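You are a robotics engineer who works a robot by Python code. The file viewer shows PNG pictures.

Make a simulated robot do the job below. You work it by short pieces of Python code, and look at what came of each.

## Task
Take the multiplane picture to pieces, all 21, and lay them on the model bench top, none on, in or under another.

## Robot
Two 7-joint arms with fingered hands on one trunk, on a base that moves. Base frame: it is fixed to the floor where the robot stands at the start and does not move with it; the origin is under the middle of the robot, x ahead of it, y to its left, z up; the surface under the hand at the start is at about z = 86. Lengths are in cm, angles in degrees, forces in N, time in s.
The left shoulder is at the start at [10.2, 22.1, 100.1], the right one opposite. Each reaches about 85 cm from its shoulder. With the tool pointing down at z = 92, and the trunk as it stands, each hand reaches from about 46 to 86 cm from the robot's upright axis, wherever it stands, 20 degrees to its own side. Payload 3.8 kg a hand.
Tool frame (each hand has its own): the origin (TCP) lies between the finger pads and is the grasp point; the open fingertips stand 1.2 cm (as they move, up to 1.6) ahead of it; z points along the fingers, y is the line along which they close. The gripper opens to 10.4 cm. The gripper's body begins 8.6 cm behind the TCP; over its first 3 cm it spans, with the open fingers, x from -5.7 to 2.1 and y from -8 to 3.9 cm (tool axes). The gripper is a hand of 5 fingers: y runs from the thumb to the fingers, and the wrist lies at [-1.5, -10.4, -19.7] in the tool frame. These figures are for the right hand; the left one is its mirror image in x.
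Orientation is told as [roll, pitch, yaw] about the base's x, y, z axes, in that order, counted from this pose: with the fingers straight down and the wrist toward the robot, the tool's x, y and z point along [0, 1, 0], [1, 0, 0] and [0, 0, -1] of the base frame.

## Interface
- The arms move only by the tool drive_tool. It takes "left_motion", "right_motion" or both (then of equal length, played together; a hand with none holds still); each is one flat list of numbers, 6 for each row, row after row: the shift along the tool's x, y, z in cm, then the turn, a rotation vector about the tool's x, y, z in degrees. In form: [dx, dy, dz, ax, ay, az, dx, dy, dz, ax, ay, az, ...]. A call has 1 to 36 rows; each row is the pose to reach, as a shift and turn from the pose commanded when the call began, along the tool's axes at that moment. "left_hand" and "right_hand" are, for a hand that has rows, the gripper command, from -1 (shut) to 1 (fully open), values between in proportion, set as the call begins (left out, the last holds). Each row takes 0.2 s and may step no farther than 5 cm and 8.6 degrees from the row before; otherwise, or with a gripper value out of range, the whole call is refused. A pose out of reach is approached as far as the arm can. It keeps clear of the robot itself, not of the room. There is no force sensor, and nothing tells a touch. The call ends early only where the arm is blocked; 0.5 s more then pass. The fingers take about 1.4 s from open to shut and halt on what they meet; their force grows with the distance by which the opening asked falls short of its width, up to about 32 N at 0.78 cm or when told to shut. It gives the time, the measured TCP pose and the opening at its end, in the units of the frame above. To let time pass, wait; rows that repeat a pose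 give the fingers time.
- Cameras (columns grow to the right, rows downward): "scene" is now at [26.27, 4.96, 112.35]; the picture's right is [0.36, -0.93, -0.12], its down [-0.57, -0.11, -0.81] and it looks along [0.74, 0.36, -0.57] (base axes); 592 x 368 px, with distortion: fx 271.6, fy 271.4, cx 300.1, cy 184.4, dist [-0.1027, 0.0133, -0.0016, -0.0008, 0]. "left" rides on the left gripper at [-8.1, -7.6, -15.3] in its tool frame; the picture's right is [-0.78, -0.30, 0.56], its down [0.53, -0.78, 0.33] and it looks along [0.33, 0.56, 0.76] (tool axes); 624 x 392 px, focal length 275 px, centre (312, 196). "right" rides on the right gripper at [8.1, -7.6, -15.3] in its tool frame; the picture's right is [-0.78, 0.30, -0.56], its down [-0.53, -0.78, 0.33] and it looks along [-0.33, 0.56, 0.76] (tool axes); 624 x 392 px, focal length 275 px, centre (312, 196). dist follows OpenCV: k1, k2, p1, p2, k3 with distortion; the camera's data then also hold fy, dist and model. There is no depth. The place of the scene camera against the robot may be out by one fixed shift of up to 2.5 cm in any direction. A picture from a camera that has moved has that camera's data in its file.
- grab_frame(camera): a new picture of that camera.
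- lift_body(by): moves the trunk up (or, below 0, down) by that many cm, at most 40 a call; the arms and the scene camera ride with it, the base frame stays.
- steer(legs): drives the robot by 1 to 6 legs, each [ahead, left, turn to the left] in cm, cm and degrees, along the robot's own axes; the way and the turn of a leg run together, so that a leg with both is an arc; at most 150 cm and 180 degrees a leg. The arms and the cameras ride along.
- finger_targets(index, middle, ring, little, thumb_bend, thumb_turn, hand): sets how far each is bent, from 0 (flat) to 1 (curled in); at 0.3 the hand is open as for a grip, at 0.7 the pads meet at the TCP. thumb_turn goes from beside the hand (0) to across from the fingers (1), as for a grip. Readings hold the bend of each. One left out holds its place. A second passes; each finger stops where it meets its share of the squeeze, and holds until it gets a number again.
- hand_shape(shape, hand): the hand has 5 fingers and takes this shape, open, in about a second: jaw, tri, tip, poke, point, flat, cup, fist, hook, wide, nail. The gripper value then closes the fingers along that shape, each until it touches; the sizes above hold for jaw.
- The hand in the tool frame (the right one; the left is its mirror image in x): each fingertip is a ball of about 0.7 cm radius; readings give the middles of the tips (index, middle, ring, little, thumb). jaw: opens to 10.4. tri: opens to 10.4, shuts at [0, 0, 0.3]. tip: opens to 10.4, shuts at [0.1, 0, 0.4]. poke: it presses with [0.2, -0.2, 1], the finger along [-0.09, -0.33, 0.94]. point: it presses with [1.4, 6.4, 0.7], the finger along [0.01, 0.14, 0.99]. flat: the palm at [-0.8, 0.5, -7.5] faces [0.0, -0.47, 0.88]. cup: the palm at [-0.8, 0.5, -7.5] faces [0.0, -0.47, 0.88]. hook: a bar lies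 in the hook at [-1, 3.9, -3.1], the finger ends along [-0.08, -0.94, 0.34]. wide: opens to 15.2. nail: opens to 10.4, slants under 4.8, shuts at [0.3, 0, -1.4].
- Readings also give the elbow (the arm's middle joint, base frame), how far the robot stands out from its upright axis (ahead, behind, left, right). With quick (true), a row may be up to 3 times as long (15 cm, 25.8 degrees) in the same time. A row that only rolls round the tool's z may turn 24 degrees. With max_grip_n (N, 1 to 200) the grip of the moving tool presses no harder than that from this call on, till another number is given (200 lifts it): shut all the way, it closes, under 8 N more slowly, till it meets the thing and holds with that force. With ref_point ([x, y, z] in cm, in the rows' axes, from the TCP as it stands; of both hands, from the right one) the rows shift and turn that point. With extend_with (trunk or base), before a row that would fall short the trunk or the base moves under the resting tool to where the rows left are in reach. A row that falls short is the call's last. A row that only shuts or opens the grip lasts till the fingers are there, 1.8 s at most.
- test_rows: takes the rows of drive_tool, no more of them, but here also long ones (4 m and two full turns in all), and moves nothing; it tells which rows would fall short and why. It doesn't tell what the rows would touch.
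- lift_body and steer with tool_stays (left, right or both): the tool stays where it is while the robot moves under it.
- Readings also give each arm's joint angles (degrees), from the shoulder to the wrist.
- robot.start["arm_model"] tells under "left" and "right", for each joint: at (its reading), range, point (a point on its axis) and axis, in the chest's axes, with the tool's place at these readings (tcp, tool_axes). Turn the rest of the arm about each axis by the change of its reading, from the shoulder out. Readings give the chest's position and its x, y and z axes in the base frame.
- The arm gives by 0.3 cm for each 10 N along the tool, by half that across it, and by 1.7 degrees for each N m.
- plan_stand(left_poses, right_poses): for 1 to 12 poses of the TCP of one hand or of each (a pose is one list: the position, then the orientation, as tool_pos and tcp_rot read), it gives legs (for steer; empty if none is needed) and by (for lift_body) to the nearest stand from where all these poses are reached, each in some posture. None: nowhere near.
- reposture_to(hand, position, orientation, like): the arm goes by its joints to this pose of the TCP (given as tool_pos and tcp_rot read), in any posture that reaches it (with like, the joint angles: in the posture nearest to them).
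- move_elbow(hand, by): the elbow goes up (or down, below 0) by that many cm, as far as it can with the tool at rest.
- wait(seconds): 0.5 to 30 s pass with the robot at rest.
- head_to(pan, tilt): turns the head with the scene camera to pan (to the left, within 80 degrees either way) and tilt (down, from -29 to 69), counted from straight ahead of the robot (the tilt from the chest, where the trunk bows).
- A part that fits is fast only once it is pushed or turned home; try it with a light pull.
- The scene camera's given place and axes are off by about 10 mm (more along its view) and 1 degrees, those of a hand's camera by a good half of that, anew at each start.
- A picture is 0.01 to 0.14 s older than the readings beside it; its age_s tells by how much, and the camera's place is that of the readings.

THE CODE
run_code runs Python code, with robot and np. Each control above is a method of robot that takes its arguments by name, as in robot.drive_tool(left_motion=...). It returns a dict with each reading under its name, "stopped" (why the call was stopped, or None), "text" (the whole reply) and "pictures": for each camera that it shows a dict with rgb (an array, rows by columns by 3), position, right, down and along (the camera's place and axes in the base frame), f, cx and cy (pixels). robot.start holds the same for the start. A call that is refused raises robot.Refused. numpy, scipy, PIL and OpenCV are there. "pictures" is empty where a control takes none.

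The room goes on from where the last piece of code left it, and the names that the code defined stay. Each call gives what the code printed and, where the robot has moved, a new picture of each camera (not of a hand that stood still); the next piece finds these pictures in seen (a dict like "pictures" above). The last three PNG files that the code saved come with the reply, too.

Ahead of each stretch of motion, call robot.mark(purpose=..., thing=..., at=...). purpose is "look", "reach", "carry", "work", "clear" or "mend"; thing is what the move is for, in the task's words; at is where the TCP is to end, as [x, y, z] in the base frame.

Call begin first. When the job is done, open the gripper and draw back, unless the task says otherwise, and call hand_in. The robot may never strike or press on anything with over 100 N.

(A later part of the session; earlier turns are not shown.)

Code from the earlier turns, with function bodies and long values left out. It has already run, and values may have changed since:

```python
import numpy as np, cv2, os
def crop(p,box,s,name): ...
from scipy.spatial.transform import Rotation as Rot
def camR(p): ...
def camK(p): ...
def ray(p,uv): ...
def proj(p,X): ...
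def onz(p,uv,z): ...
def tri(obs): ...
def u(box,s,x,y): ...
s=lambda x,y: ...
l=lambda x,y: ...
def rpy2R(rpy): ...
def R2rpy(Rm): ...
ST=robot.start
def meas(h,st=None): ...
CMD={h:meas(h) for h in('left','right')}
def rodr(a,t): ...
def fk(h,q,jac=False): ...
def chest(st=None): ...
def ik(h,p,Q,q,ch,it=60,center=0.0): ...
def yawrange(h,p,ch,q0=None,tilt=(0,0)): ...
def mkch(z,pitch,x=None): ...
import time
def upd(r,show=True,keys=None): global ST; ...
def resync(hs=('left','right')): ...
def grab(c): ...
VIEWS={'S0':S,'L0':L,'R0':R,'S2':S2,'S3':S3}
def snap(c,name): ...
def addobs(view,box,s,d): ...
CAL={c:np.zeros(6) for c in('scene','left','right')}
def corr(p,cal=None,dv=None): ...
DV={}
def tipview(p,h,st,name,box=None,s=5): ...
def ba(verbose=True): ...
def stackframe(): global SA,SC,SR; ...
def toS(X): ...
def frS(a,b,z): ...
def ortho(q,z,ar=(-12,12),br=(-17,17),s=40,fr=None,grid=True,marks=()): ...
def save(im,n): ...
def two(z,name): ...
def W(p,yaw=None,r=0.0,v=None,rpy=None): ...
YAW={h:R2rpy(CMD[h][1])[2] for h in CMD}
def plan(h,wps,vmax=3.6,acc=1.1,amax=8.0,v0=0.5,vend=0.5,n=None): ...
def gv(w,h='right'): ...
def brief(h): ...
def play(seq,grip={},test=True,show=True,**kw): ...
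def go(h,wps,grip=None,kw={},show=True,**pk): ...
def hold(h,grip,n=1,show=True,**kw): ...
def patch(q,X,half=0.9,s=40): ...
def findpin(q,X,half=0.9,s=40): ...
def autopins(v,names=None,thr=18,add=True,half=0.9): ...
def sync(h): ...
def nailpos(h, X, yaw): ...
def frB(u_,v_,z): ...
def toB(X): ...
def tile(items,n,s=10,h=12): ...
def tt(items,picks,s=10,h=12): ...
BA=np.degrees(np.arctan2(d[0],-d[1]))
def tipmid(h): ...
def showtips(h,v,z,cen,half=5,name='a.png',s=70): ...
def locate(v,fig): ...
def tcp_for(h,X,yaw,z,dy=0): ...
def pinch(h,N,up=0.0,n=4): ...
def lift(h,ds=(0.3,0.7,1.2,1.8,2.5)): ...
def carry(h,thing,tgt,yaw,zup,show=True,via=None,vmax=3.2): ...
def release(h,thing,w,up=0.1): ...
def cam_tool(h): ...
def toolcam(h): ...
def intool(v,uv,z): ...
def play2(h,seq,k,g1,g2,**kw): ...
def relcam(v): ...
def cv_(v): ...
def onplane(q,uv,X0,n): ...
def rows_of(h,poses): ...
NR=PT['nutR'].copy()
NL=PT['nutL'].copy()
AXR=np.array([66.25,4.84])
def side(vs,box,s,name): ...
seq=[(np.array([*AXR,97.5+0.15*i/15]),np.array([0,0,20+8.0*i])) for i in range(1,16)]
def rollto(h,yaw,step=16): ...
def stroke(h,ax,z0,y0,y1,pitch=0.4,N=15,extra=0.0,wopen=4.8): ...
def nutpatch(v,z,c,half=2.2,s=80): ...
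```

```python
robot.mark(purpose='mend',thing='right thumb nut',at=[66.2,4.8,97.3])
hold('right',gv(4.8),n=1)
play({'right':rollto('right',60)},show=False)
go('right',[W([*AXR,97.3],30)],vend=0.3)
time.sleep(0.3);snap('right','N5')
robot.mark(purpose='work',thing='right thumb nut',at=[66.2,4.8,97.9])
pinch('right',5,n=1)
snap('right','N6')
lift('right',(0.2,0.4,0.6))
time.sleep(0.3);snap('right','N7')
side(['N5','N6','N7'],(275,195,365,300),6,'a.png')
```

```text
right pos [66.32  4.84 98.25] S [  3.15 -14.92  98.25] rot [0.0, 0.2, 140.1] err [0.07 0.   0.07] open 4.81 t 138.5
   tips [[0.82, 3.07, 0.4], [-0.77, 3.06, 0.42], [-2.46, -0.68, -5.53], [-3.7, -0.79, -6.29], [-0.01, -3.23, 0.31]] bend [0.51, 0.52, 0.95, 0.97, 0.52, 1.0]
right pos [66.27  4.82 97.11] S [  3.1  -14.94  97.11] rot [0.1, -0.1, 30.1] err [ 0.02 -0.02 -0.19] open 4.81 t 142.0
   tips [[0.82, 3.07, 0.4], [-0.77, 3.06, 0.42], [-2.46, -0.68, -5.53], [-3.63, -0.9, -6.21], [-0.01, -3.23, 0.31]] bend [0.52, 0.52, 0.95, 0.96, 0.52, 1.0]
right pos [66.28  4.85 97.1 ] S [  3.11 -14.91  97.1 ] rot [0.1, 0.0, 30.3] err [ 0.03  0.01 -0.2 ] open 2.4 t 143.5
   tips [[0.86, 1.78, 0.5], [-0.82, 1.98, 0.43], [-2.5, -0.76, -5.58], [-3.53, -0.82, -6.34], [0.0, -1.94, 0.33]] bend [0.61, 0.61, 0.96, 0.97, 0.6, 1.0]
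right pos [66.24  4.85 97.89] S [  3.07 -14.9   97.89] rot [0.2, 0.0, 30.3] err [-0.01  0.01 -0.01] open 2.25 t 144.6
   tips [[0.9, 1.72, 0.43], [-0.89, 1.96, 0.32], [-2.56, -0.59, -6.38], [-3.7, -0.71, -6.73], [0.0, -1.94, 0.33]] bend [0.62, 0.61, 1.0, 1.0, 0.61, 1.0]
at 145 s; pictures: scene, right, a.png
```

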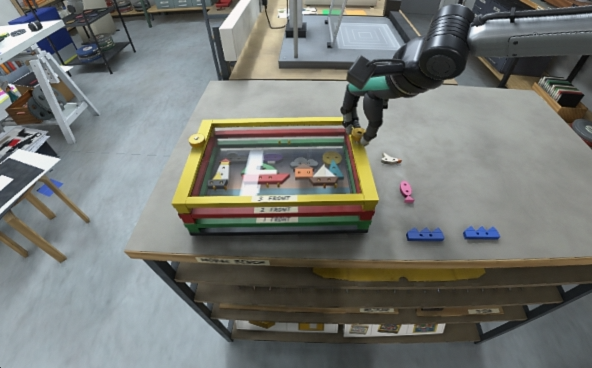

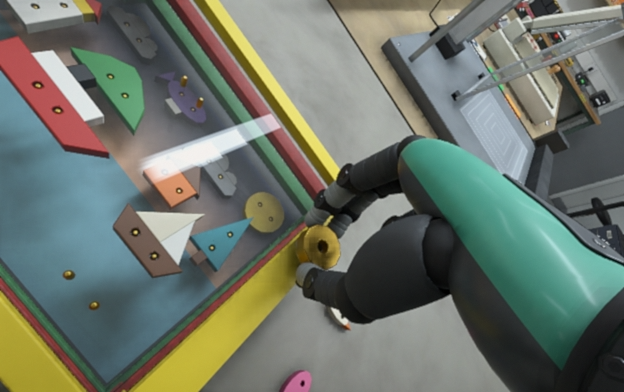

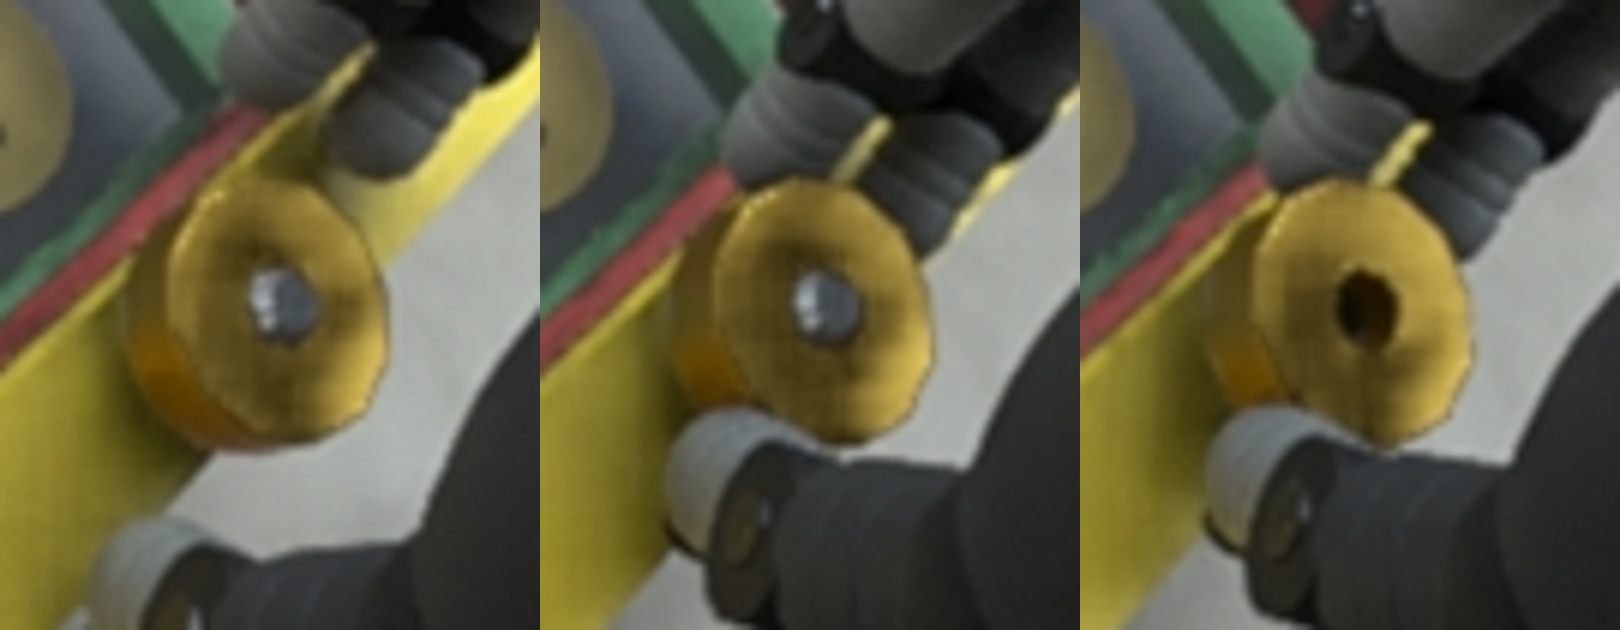

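```python
p=CMD['right'][0].copy();tgt=frB(9.8,48.6,87.1)
robot.mark(purpose='carry',thing='right thumb nut',at=list(tgt.round(1)))
go('right',[W([p[0],p[1],99.6],v=0.8),W([p[0],p[1],102],r=1.5),W([tgt[0],tgt[1],102],BA,r=3),W(tgt+[0,0,1.5],r=0.4),W(tgt,v=0.5)],vend=0.25,vmax=3.0)
time.sleep(0.3);snap('right','N8');side(['N7','N8'],(275,195,365,300),6,'a.png')
```

```text
right pos [57.29 -2.26 87.2 ] S [ -6.63 -20.96  87.2 ] rot [0.1, 0.1, 3.8] err [ 0.03 -0.03  0.1 ] open 2.24 t 148.0
   tips [[0.9, 1.72, 0.43], [-0.89, 1.96, 0.32], [-2.54, -0.53, -6.38], [-3.7, -0.61, -6.9], [0.0, -1.94, 0.33]] bend [0.62, 0.61, 1.0, 1.0, 0.61, 1.0]
at 148 s; pictures: scene, right, a.png
```

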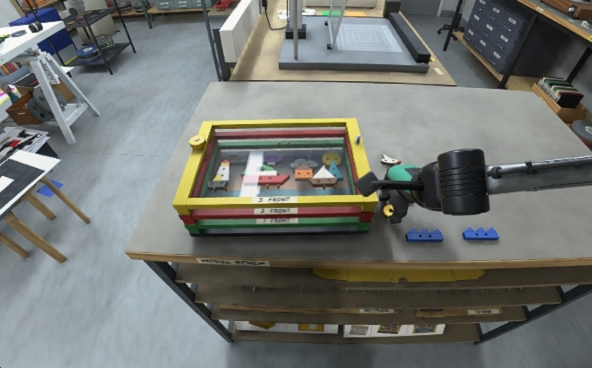

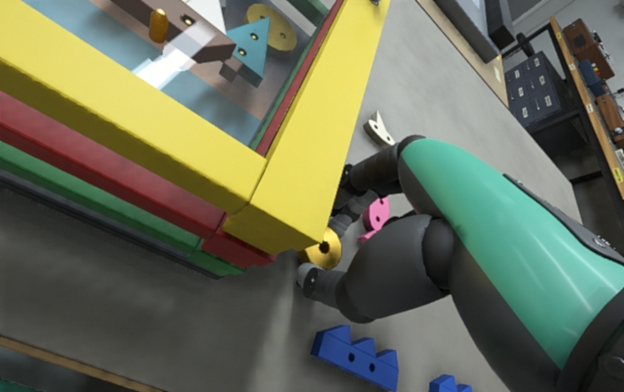

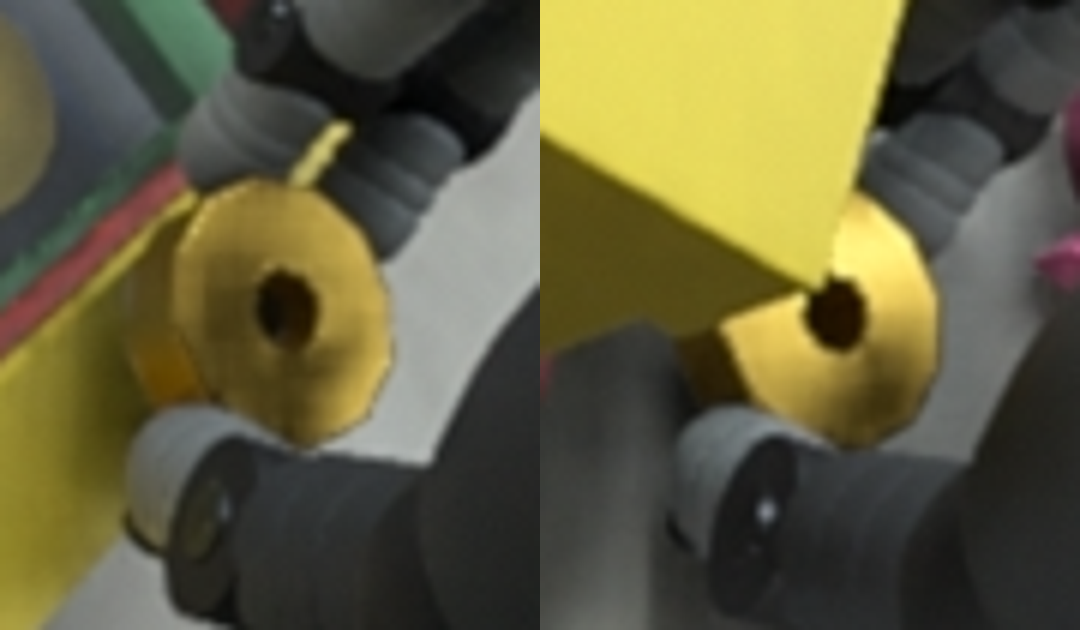

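```python
release('right','right thumb nut',4.4,up=-0.03)
assert ST['right_opening']>3.6
p=CMD['right'][0].copy()
go('right',[W(p+[0,0,3])],vend=1.0,show=False)
r=upd(robot.hand_shape(shape='tri',hand='left'),False)
sync('left')
robot.mark(purpose='reach',thing='left thumb nut',at=[round(NL[0],1),round(NL[1],1),97.2])
sl=plan('left',[W([NL[0],NL[1]+1,106],-90,r=4),W([NL[0],NL[1],99.8],-110)])
sr=plan('right',[W([p[0],p[1],104],r=5),W(frS(0,-15.5,105),SA+90)],n=len(sl))
print(len(sl))
play({'left':sl,'right':sr},{'left':gv(4.8)})
time.sleep(0.4)
snap('left','L3');snap('right','R28');print(tipview(VIEWS['L3'],'left',ST,'a.png',(224,160,394,345),6));print(ST['left_joint angles'])
```

```text
right pos [57.26 -2.43 87.17] S [ -6.68 -21.12  87.17] rot [0.1, 0.0, 3.8] err [-0.  -0.2  0.1] open 4.38 t 150.2
   tips [[0.95, 2.98, 0.33], [-0.82, 2.94, 0.37], [-2.46, -0.68, -5.69], [-3.69, -0.72, -6.21], [-0.01, -2.97, 0.25]] bend [0.53, 0.53, 0.95, 0.97, 0.53, 1.0]
17
left pos [62.82 34.43 99.95] S [ 3.02 14.87 99.95] rot [0.1, -0.1, -110.2] err [-0.04 -0.02  0.15] open 4.75 t 156.3
   tips [[-0.9, 3.17, 0.46], [0.78, 3.11, 0.41], [2.52, -0.66, -5.43], [3.73, -0.92, -6.22], [0.05, -3.17, 0.28]] bend [0.51, 0.51, 0.95, 0.96, 0.52, 1.0]
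right pos [ 63.16   3.97 105.01] S [ -0.09 -15.43 105.01] rot [-0.1, -0.3, 96.6] err [-0.1   0.06  0.01] open 4.32 t 156.3
   tips [[0.95, 2.98, 0.33], [-0.82, 2.94, 0.37], [-2.46, -0.68, -5.69], [-3.69, -0.72, -6.21], [-0.01, -2.97, 0.25]] bend [0.53, 0.53, 0.95, 0.96, 0.53, 1.0]
[[306.4  209.74]
 [287.66 222.64]
 [205.75 273.58]
 [175.08 288.13]
 [324.13 308.13]]
[82.2, 40.6, -68.6, 60.7, 112.7, -98.8, -90.5]
at 156 s; pictures: scene, right, left, a.png
```

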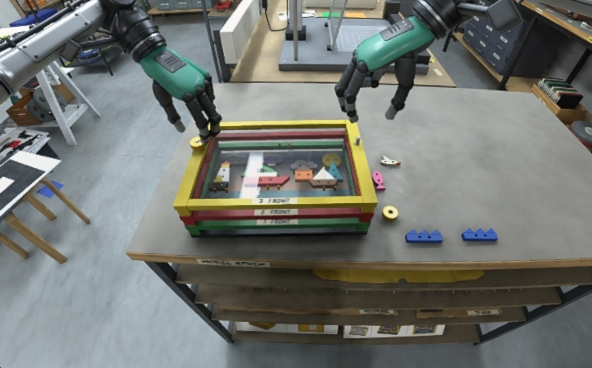

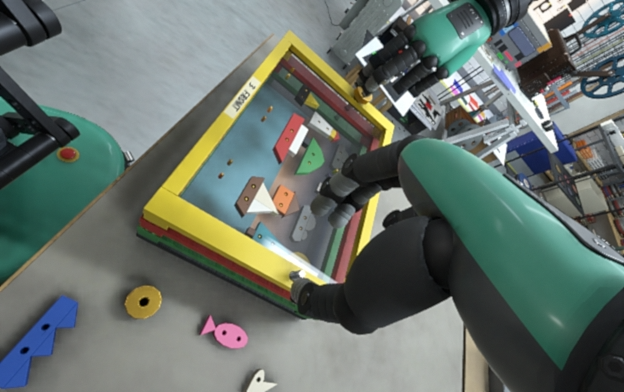

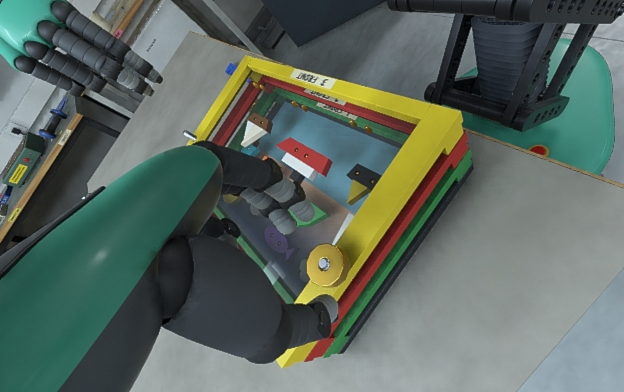

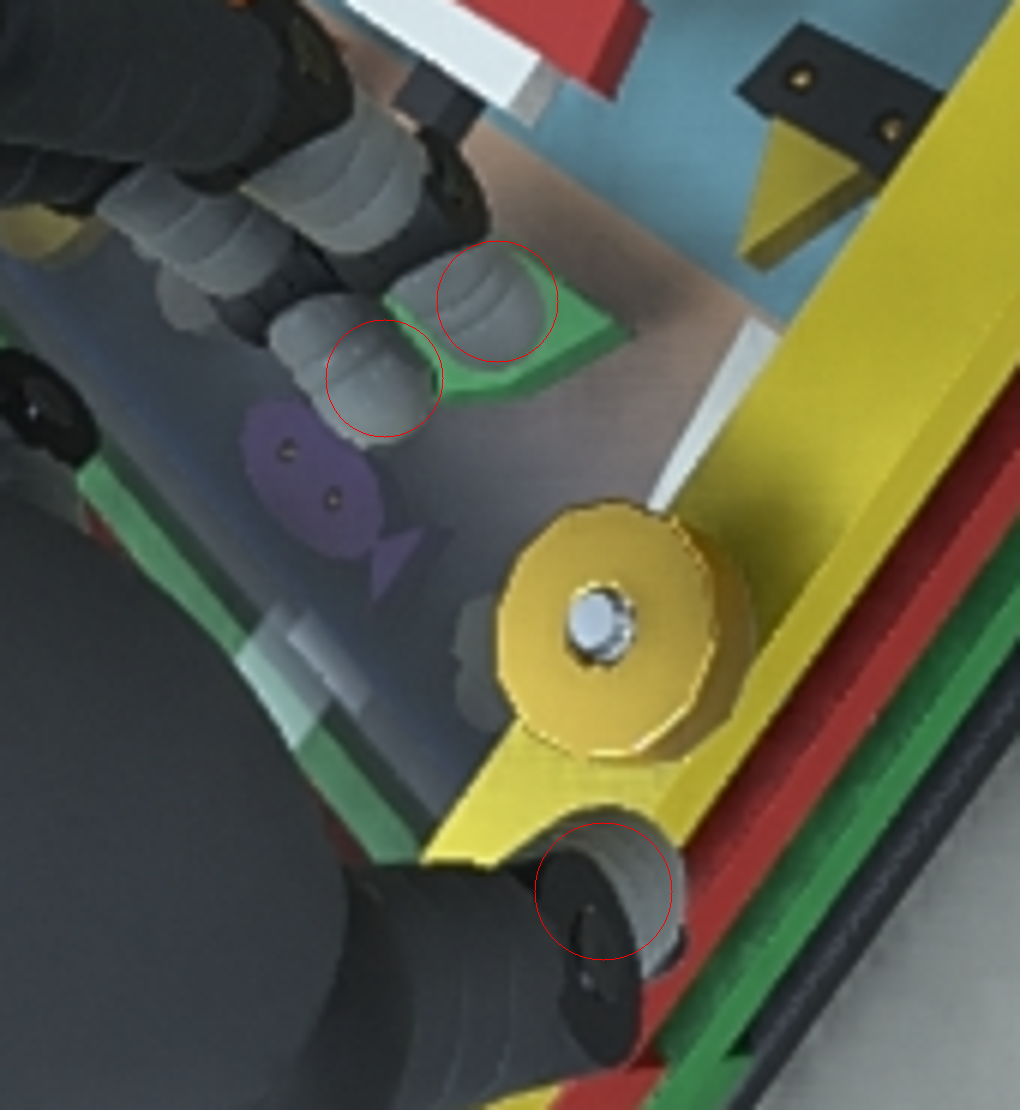

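```python
for v in('R28','N5','L3'):
    o=autopins(v,add=False);print({k:(x[2]@SR)[:2].round(2).tolist() for k,x in o.items()})
print(intool('L3',u((224,160),6,594,621),NL[2]))
S13=snap('scene','S13')
save(np.hstack([ortho(cv_('S4'),96.03,(-13,13),(-18,18),20),ortho(corr(S13,dv=DV['S4']),96.03,(-13,13),(-18,18),20)]),'a.png')
save(np.hstack([ortho(cv_('L3'),96.03,(-13,13),(-18,18),20),ortho(cv_('R28'),96.03,(-13,13),(-18,18),20)]),'b.png')
```

```text
R28 7 pins, median offset (stack axes) [0.01 0.  ] ['sail1', 'sail2', 'steam1', 'steam2', 'tree2', 'house1', 'house2']
{'sail1': [0.0, 0.0], 'sail2': [0.02, 0.03], 'steam1': [0.0, -0.05], 'steam2': [0.05, -0.0], 'tree2': [-0.0, 0.03], 'house1': [-0.02, -0.05], 'house2': [0.03, -0.0]}
N5 14 pins, median offset (stack axes) [ 0.07 -0.06] ['sail1', 'sail2', 'steam2', 'tree1', 'tree2', 'house2', 'hill1', 'hill2', 'sun1', 'sun2', 'cloudR2', 'cloudL2', 'air1', 'air2']
{'sail1': [0.1, -0.0], 'sail2': [0.1, 0.02], 'steam2': [0.15, -0.1], 'tree1': [0.02, 0.0], 'tree2': [0.05, 0.0], 'house2': [0.08, -0.05], 'hill1': [0.1, -0.18], 'hill2': [0.12, -0.15], 'sun1': [-0.02, -0.03], 'sun2': [-0.02, -0.0], 'cloudR2': [0.05, -0.08], 'cloudL2': [0.1, -0.2], 'air1': [0.05, -0.15], 'air2': [0.05, -0.13]}
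L3 8 pins, median offset (stack axes) [ 0.09 -0.1 ] ['sail1', 'steam1', 'steam2', 'buoy1', 'buoy2', 'tree2', 'air1', 'air2']
{'sail1': [0.05, 0.05], 'steam1': [0.1, -0.05], 'steam2': [0.1, -0.07], 'buoy1': [0.1, -0.1], 'buoy2': [0.08, -0.13], 'tree2': [0.1, 0.02], 'air1': [0.07, -0.18], 'air2': [0.05, -0.15]}
[0.14 0.1  2.34]
at 156 s; pictures: a.png, b.png
```

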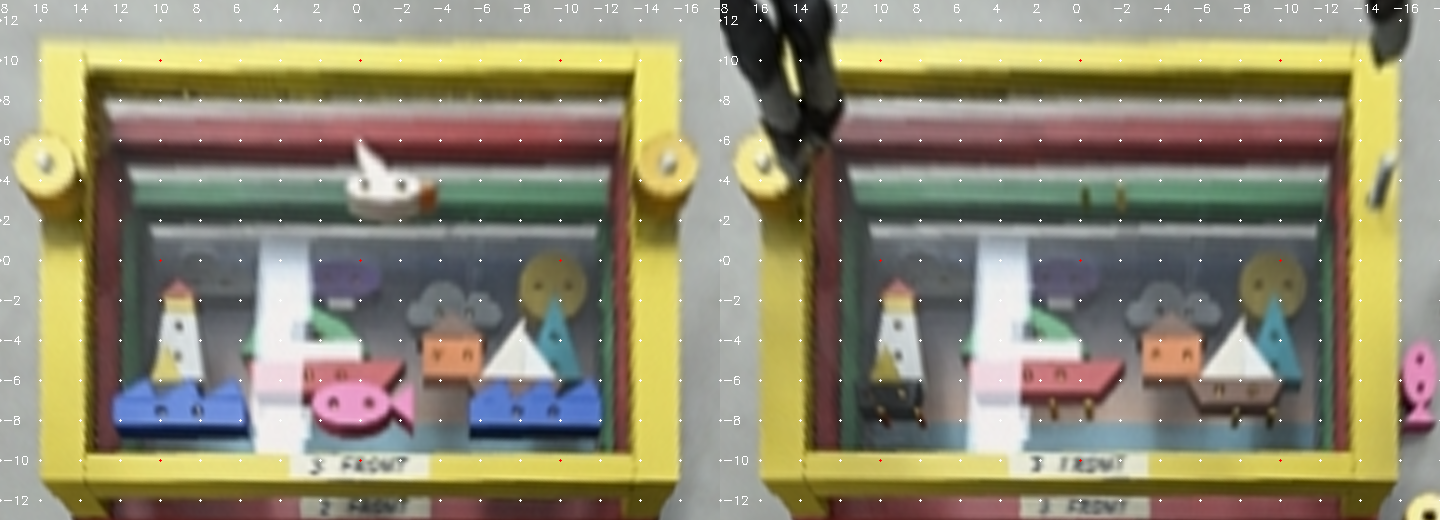

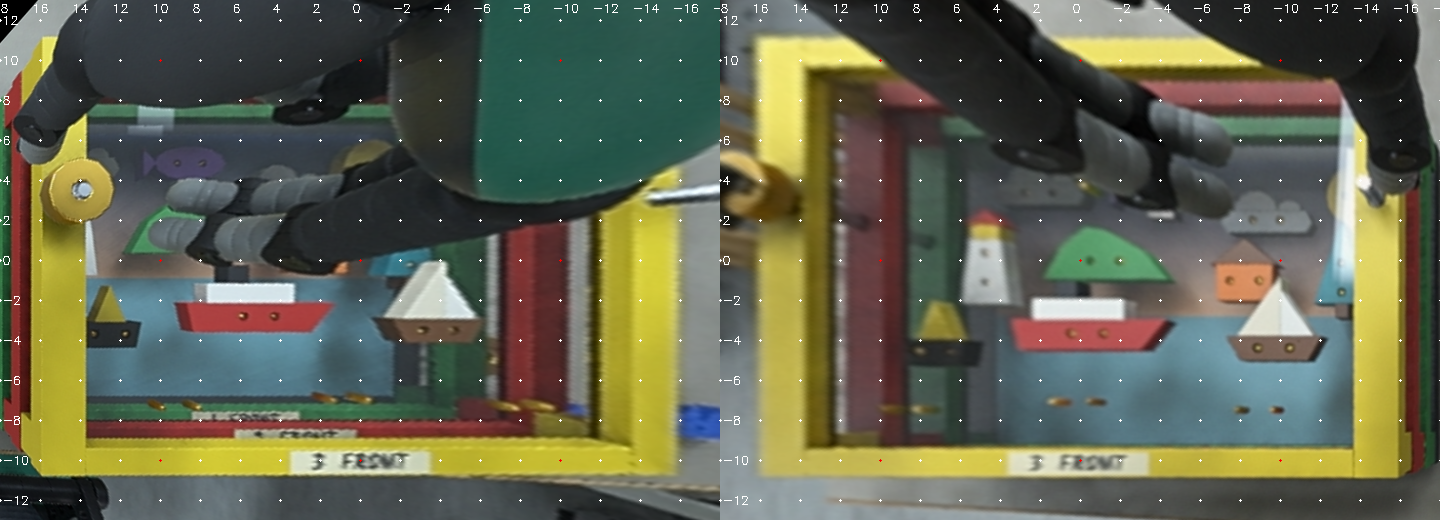

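```python
autopins('L3');addobs('L3',(224,160),6,dict(nutL=(594,621)));ba(False);stackframe();print(CAL,SC,SA)
AXL=np.array([62.89,34.37])
go('left',[W([*AXL,98.2],-120,r=0.5),W([*AXL,97.2],v=0.6)],vend=0.3)
robot.mark(purpose='work',thing='left thumb nut',at=[62.9,34.4,97.6])
pinch('left',12,n=1)
snap('left','M0')
n=28;play({'left':[(np.array([*AXL,97.2+0.2*i/n]),np.array([0,0,-120+230*i/n])) for i in range(1,n+1)]})
time.sleep(0.3);snap('left','M1')
e=np.array([0,0,110.]);play({'left':[(np.array([*AXL,97.4+d]),e) for d in(0.15,0.3,0.45)]},max_grip_n=5)
time.sleep(0.3);snap('left','M2')
side(['M0','M1','M2'],(259,205,349,310),6,'a.png')
```

```text
L3 8 pins, median offset (stack axes) [ 0.09 -0.1 ] ['sail1', 'steam1', 'steam2', 'buoy1', 'buoy2', 'tree2', 'air1', 'air2']
{'scene': array([-1.39,  0.47,  2.05,  0.47, -0.34, -0.03]), 'left': array([ 0.15, -0.34,  1.56,  0.12,  0.67, -0.06]), 'right': array([-0.25,  0.18,  0.47,  0.16, -0.52, -0.22])} [61.51 19.29 96.02] 6.4741024327876024
left pos [62.87 34.48 97.31] S [ 3.06 14.94 97.31] rot [-0.1, -0.2, -119.9] err [-0.02  0.11  0.11] open 4.75 t 157.7
   tips [[-0.9, 3.17, 0.46], [0.78, 3.11, 0.41], [2.52, -0.66, -5.43], [3.73, -0.92, -6.22], [0.05, -3.17, 0.28]] bend [0.51, 0.51, 0.95, 0.96, 0.52, 1.0]
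left pos [62.85 34.49 97.31] S [ 3.04 14.96 97.31] rot [-0.1, -0.2, -119.9] err [-0.04  0.12  0.11] open 2.09 t 159.2
   tips [[-0.96, 1.6, 0.38], [0.83, 1.76, 0.32], [2.45, -0.63, -5.67], [3.54, -0.8, -6.42], [-0.05, -1.78, 0.29]] bend [0.62, 0.62, 0.96, 0.98, 0.61, 1.0]
left pos [62.83 34.47 97.57] S [ 3.02 14.94 97.57] rot [-0.2, -0.1, 110.0] err [-0.06  0.1   0.17] open 2.04 t 165.4
   tips [[-0.96, 1.6, 0.38], [0.83, 1.61, 0.41], [2.47, -0.52, -6.53], [3.72, -0.65, -7.1], [-0.05, -1.78, 0.29]] bend [0.63, 0.63, 1.0, 1.0, 0.61, 1.0]
left pos [63.07 34.47 97.91] S [ 3.26 14.91 97.91] rot [-0.2, -0.1, 109.9] err [0.18 0.1  0.06] open 2.01 t 166.5
   tips [[-0.96, 1.6, 0.38], [0.83, 1.61, 0.41], [2.47, -0.52, -6.53], [3.72, -0.65, -7.1], [-0.02, -2.0, 0.32]] bend [0.63, 0.62, 1.0, 1.0, 0.61, 1.0]
at 166 s; pictures: scene, left, a.png
```

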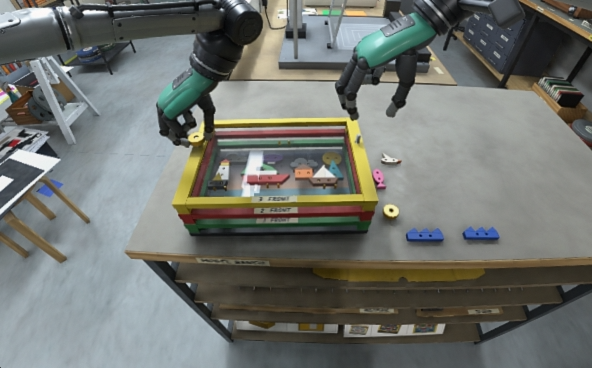

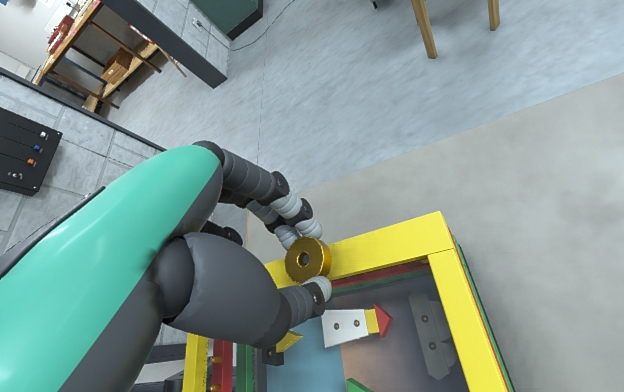

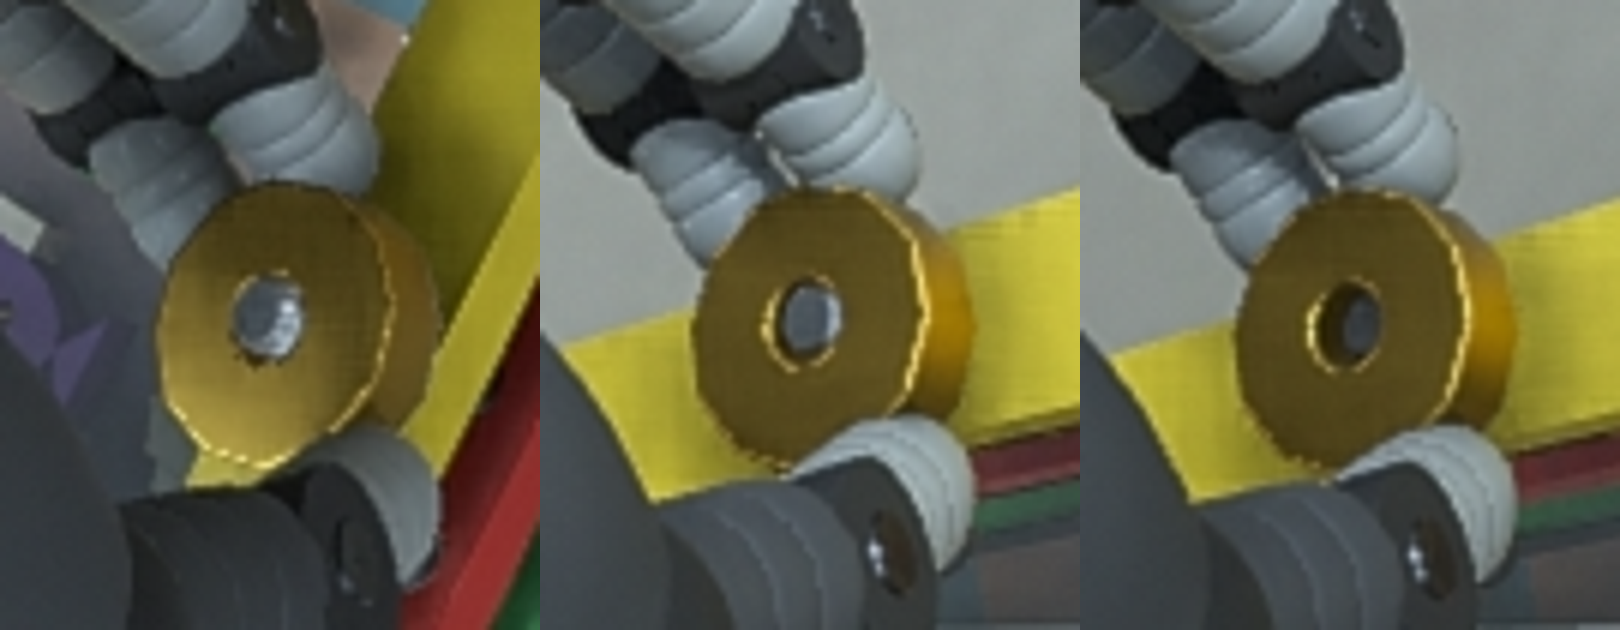

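```python
p=CMD['left'][0].copy();tgt=frB(33,5.5,87.08)
robot.mark(purpose='carry',thing='left thumb nut',at=list(tgt.round(1)))
go('left',[W([p[0],p[1],99.6],v=0.8),W([p[0],p[1],102],100,r=1.5),W([tgt[0],tgt[1],102],BA,r=3),W(tgt+[0,0,1.5],r=0.4),W(tgt,v=0.5)],vend=0.25,vmax=3.0)
time.sleep(0.3);snap('left','M3');side(['M2','M3'],(259,205,349,310),6,'a.png')
```

```text
left pos [77.85 42.13 87.31] S [18.81 20.86 87.31] rot [0.2, 0.0, 3.2] err [-0.02 -0.03  0.23] open 2.11 t 171.7
   tips [[-0.89, 1.43, 0.4], [0.88, 1.69, 0.39], [2.57, -0.45, -6.38], [3.65, -0.59, -6.97], [0.1, -2.23, 0.31]] bend [0.64, 0.63, 1.0, 1.0, 0.61, 1.0]
at 172 s; pictures: scene, left, a.png
```

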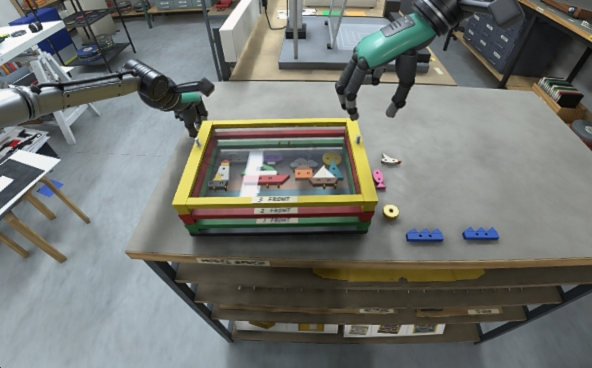

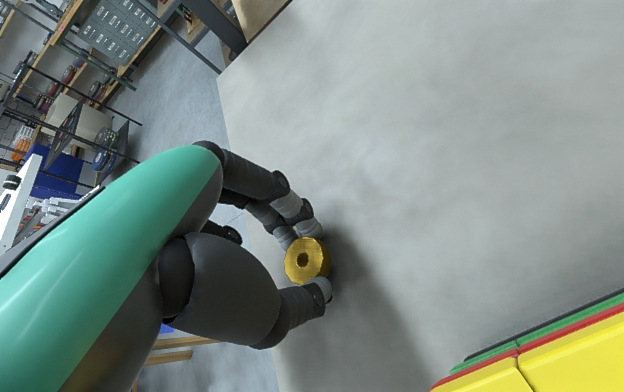

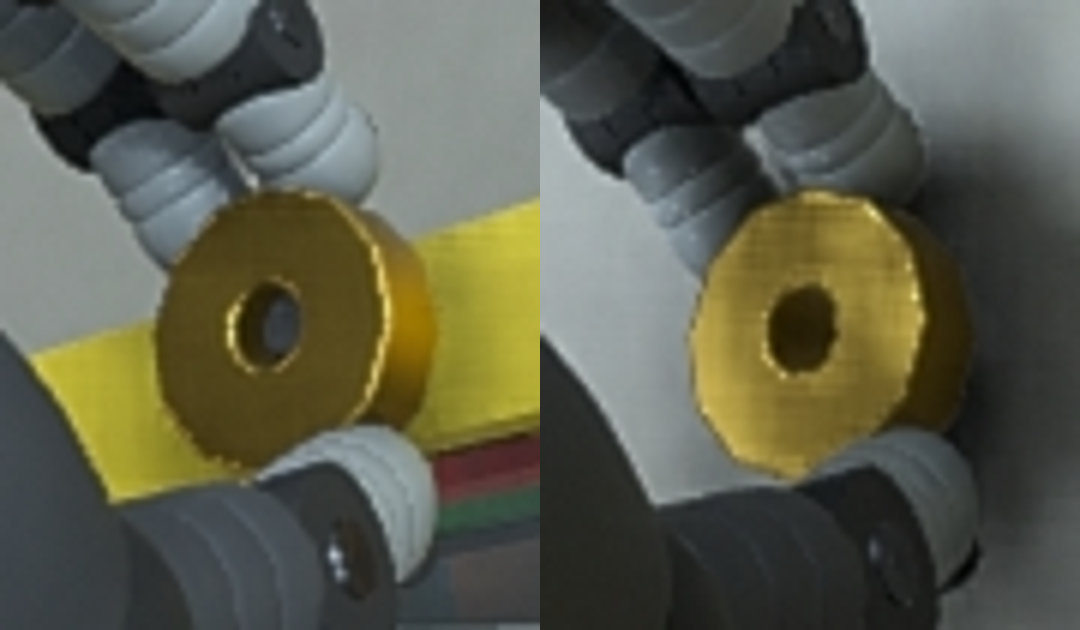

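```python
release('left','left thumb nut',4.6,up=0.05)
assert ST['left_opening']>3.8
crop(VIEWS['R26'],(0,0,240,330),4,'a.png');crop(VIEWS['R23'],(0,0,240,280),4,'b.png');crop(VIEWS['R24'],(0,60,200,380),4,'c.png')
```

```text
left pos [77.81 42.24 87.32] S [18.78 20.97 87.32] rot [0.2, 0.0, 3.2] err [-0.06  0.08  0.19] open 4.6 t 173.5
   tips [[-1.0, 2.93, 0.39], [0.86, 3.04, 0.43], [2.49, -0.72, -5.6], [3.6, -0.74, -6.14], [-0.01, -3.15, 0.3]] bend [0.52, 0.53, 0.95, 0.96, 0.53, 1.0]
at 174 s; pictures: scene, left, a.png, b.png, c.png
```

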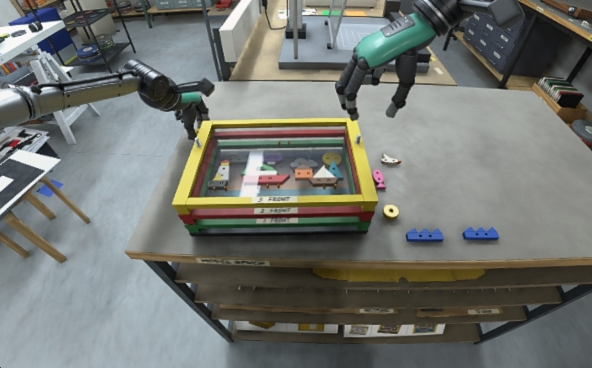

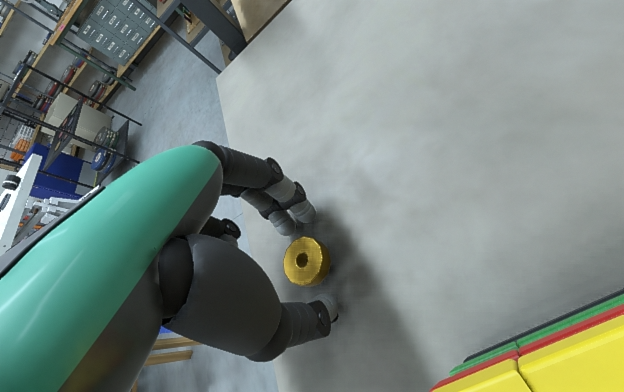

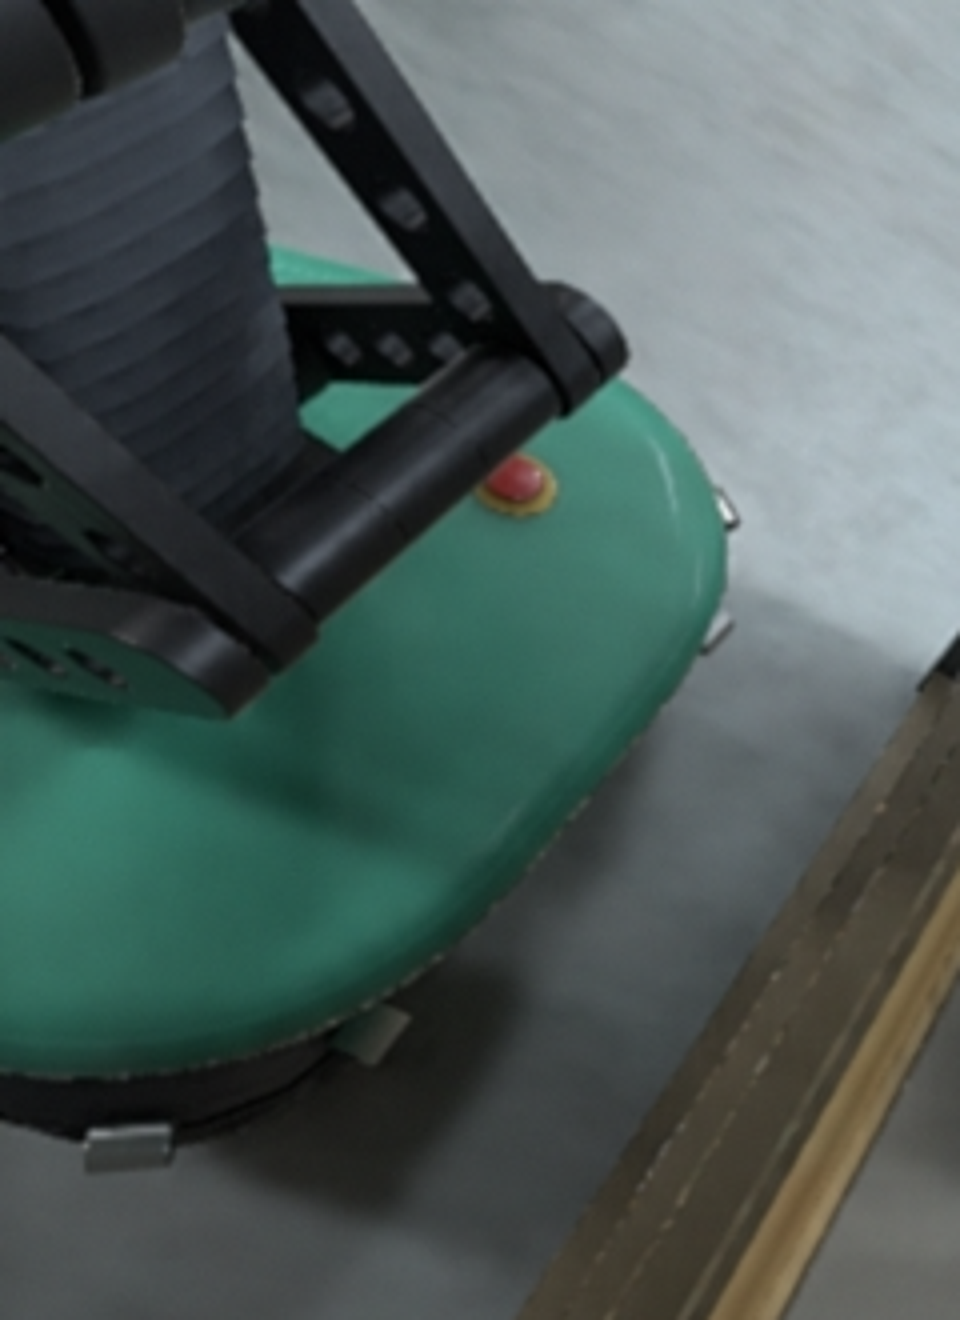

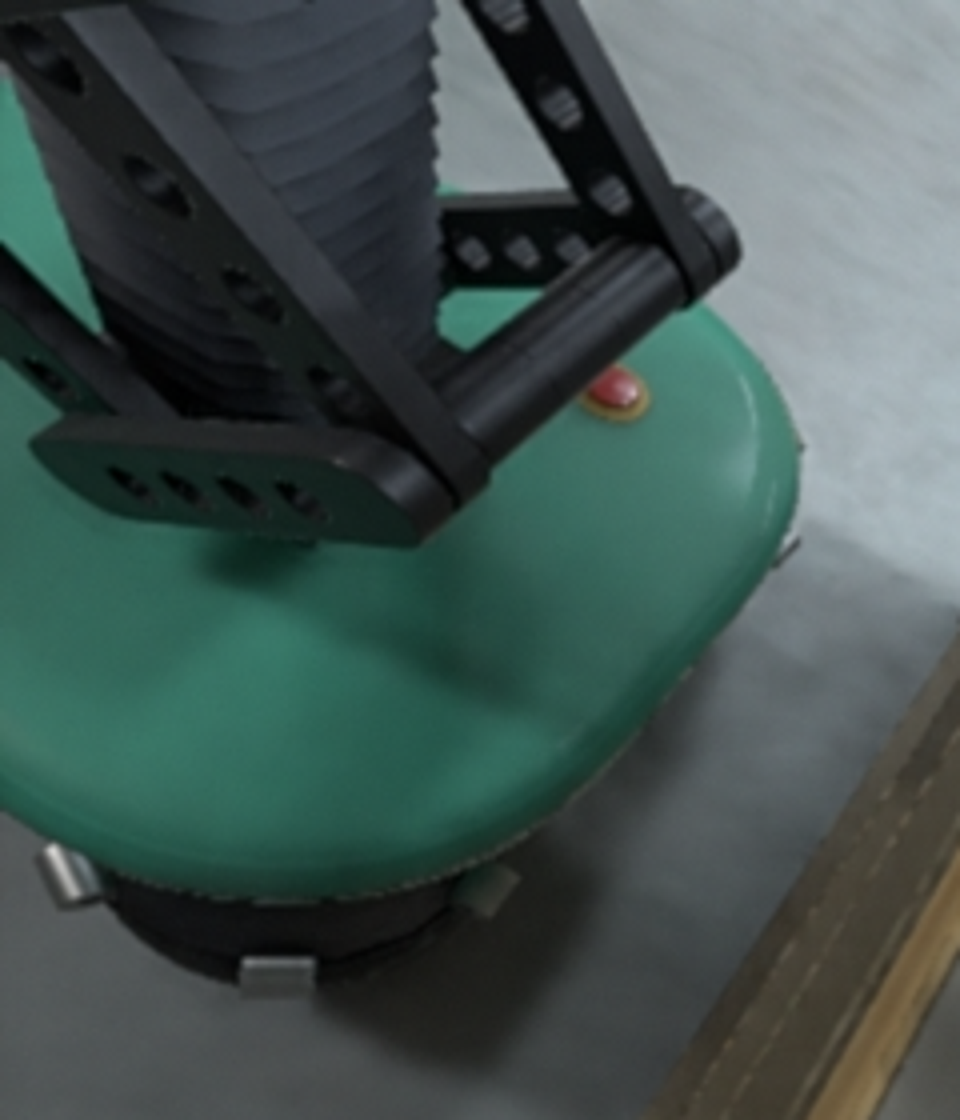

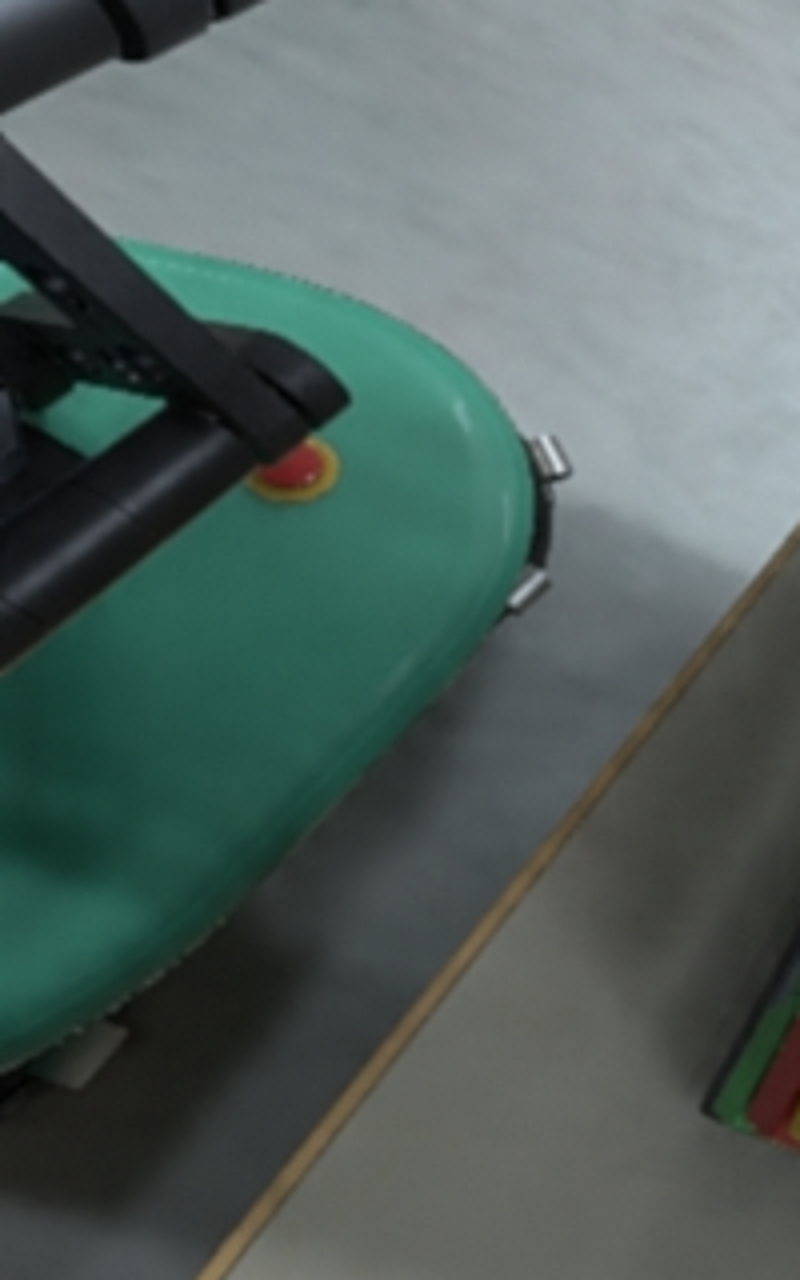

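```python
rb=np.array(ST['robot x, y, heading']);print(rb,toB(rb[:2]))
def relR(X): a=np.radians(rb[2]);d=np.array(X)[:2]-rb[:2];return np.array([d[0]*np.cos(a)+d[1]*np.sin(a),-d[0]*np.sin(a)+d[1]*np.cos(a),X[2]])
def t3(a,b,c=None):
    obs=[(cv_('R26'),u((0,0),4,*a)),(cv_('R23'),u((0,0),4,*b))]+([(cv_('R24'),u((0,60),4,*c))] if c else [])
    X,e=tri(obs);return relR(X),e
print('left wheel',t3((733,625),(801,543),(549,581)));print('right wheel',t3((411,1018),(519,880),(128,1033)))
print('link',t3((629,352),(742,250),(352,398)),t3((232,718),(420,546)))
for v,uv,z in [('R26',u((0,0),4,590,800),(12,18,24)),('R26',u((0,0),4,520,1310),(10,15))]:
    print([ (relR(onz(cv_(v),uv,k)),toB(onz(cv_(v),uv,k))) for k in z])
def chest_at(z,rx):
    t=(z-101.43)/(120.6-101.43);pit=18.9+(4.9-18.9)*t;x=6.37+(-0.5-6.37)*t
    Rz=Rot.from_euler('z',rx[2],degrees=True).as_matrix()
    return np.array([rx[0],rx[1],0])+Rz@np.array([x,0,z]),Rz@Rot.from_euler('y',pit,degrees=True).as_matrix()
def gripR(h,yaw,roll=25):
    sg=1 if h=='right' else -1
    return Rot.from_euler('z',yaw,degrees=True).as_matrix()@Rot.from_euler('x',sg*roll,degrees=True).as_matrix()@rpy2R([0,0,sg*90])
for h in('left','right'): print(h,R2rpy(gripR(h,SA)),gripR(h,SA).T)
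for zc in(120.6,114,108,102):
    rx=[*frB(-27,92.5,0)[:2],BA];out=[]
    for uu in(30,33,36,38,40,42):
        q,e,ps=ik('right',frB(uu,92.5+14.9,88.1),gripR('right',BA),[85,35,-85,100,100,-80,-30],chest_at(zc,rx),center=5)
        out.append((uu,round(e,2),int(q[3]),int(q[5]),int(ps[3][2])))
    print(zc,out)
for h,b in(('left',14.9),('right',-14.9)):
    print(ik(h,frS(-0.5,b,95.5),gripR(h,SA),[85,35,-85,100,100,-80,-30],chest(),center=5)[:2])
```

```text
[10.83  9.09  2.9 ] [-35.88  34.54]
left wheel (array([21.93, 19.29, 15.22]), [0.06, 0.19, 0.2])
right wheel (array([ 22.16, -16.29,  15.23]), [0.06, 0.05, 0.03])
link (array([13.82, 12.45, 47.27]), [0.1, 0.07, 0.18]) (array([ 13.56, -12.79,  45.39]), [0.08, 0.08])
[(array([21.68,  2.34, 12.  ]), array([-14.18,  32.39])), (array([22.42,  0.39, 18.  ]), array([-13.46,  34.35])), (array([23.16, -1.57, 24.  ]), array([-12.74,  36.31]))]
[(array([ 37.57, -28.26,  10.  ]), array([ 1.45, 63.13])), (array([ 37.31, -28.19,  15.  ]), array([ 1.19, 63.05]))]
left [ -0.   -25.   -83.53] [[ 0.99  0.11 -0.  ]
 [ 0.1  -0.9   0.42]
 [ 0.05 -0.42 -0.91]]
right [ -0.   -25.    96.47] [[-0.99 -0.11  0.  ]
 [-0.1   0.9   0.42]
 [-0.05  0.42 -0.91]]
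120.6 [(30, np.float64(0.0), 47, -76, 108), (33, np.float64(0.01), 23, -83, 110), (36, np.float64(2.36), 2, -89, 113), (38, np.float64(3.94), 4, -87, 112), (40, np.float64(5.18), 29, -77, 110), (42, np.float64(7.22), 27, -78, 110)]
114 [(30, np.float64(0.0), 66, -73, 103), (33, np.float64(0.0), 54, -78, 103), (36, np.float64(0.0), 35, -83, 105), (38, np.float64(0.34), 8, -91, 108), (40, np.float64(2.35), 22, -88, 106), (42, np.float64(3.88), 28, -83, 105)]
108 [(30, np.float64(0.0), 77, -73, 98), (33, np.float64(0.0), 67, -77, 99), (36, np.float64(0.0), 54, -81, 99), (38, np.float64(0.0), 43, -84, 100), (40, np.float64(0.01), 25, -89, 102), (42, np.float64(1.59), 24, -91, 102)]
102 [(30, np.float64(0.0), 85, -74, 94), (33, np.float64(0.0), 75, -78, 94), (36, np.float64(0.0), 64, -81, 95), (38, np.float64(0.0), 55, -84, 95), (40, np.float64(0.0), 45, -87, 96), (42, np.float64(0.01), 29, -91, 98)]
(array([ 62.4 ,  60.64, -63.2 ,  78.84, 137.49, -71.17, -85.58]), np.float64(0.0023472076969092877))
(array([ 64.89,  40.74, -62.92,  76.9 , 125.73, -66.74, -75.66]), np.float64(0.0017474502315863278))
at 174 s; pictures: none, as the robot has not moved
```

```python
RO=26
def railpose(h,a,ztop,dz=0,ds=0):
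    sg=1 if h=='left' else -1
    return frS(a,sg*(14.88+0.12+ds),ztop-0.40+dz),np.array([0,-RO,SA-sg*90])
ZT={3:96.03,2:93.23,1:90.43}
robot.mark(purpose='reach',thing='yellow frame 3',at=list(railpose('left',-1,ZT[3])[0].round(1)))
p=CMD['left'][0].copy()
pl,el=railpose('left',-1,ZT[3],dz=12);pr,er=railpose('right',-1,ZT[3],dz=12)
sl=plan('left',[W(p+[0,0,3],r=1),W([p[0],p[1],104],r=6),W(pl,rpy=el)])
sr=plan('right',[W(pr,rpy=er)],n=len(sl))
play({'left':sl,'right':sr})
r=upd(robot.lift_body(by=-8),False);print(ST['chest position'],ST['chest axes'])
for h in('left','right'): sync(h);brief(h)
time.sleep(0.3);snap('left','L4');snap('right','R29')
```

```text
left pos [ 58.84  34.15 107.83] S [ -0.98  15.07 107.83] rot [0.2, -26.1, -83.6] err [0.01 0.07 0.2 ] open 4.6 t 177.6
   tips [[-1.0, 2.93, 0.39], [0.86, 3.04, 0.43], [2.49, -0.72, -5.6], [3.6, -0.74, -6.14], [-0.01, -3.15, 0.3]] bend [0.52, 0.53, 0.95, 0.96, 0.53, 1.0]
right pos [ 62.25   4.18 107.58] S [ -0.97 -15.09 107.58] rot [-0.2, -25.9, 96.7] err [ 0.04 -0.09 -0.05] open 4.32 t 177.6
   tips [[0.95, 2.98, 0.33], [-0.82, 2.94, 0.37], [-2.46, -0.68, -5.69], [-3.69, -0.72, -6.21], [-0.01, -2.97, 0.25]] bend [0.53, 0.53, 0.95, 0.96, 0.53, 1.0]
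[12.7, 8.98, 112.34] [[0.9832, 0.0511, -0.1752], [-0.0519, 0.9987, 0.0001], [0.1749, 0.009, 0.9845]]
left pos [58.76 34.13 99.85] S [-1.06 15.06 99.85] rot [0.1, -26.1, -83.4] err [0. 0. 0.] open 4.6 t 179.1
   tips [[-1.0, 2.93, 0.39], [0.86, 3.04, 0.43], [2.49, -0.72, -5.6], [3.6, -0.74, -6.14], [-0.01, -3.15, 0.3]] bend [0.52, 0.53, 0.95, 0.96, 0.53, 1.0]
right pos [62.18  4.18 99.77] S [ -1.04 -15.08  99.77] rot [0.3, -25.9, 96.5] err [0. 0. 0.] open 4.32 t 179.1
   tips [[0.95, 2.98, 0.33], [-0.82, 2.94, 0.37], [-2.46, -0.68, -5.69], [-3.69, -0.72, -6.21], [-0.01, -2.97, 0.25]] bend [0.53, 0.53, 0.95, 0.96, 0.53, 1.0]
at 179 s; pictures: scene, right, left
```

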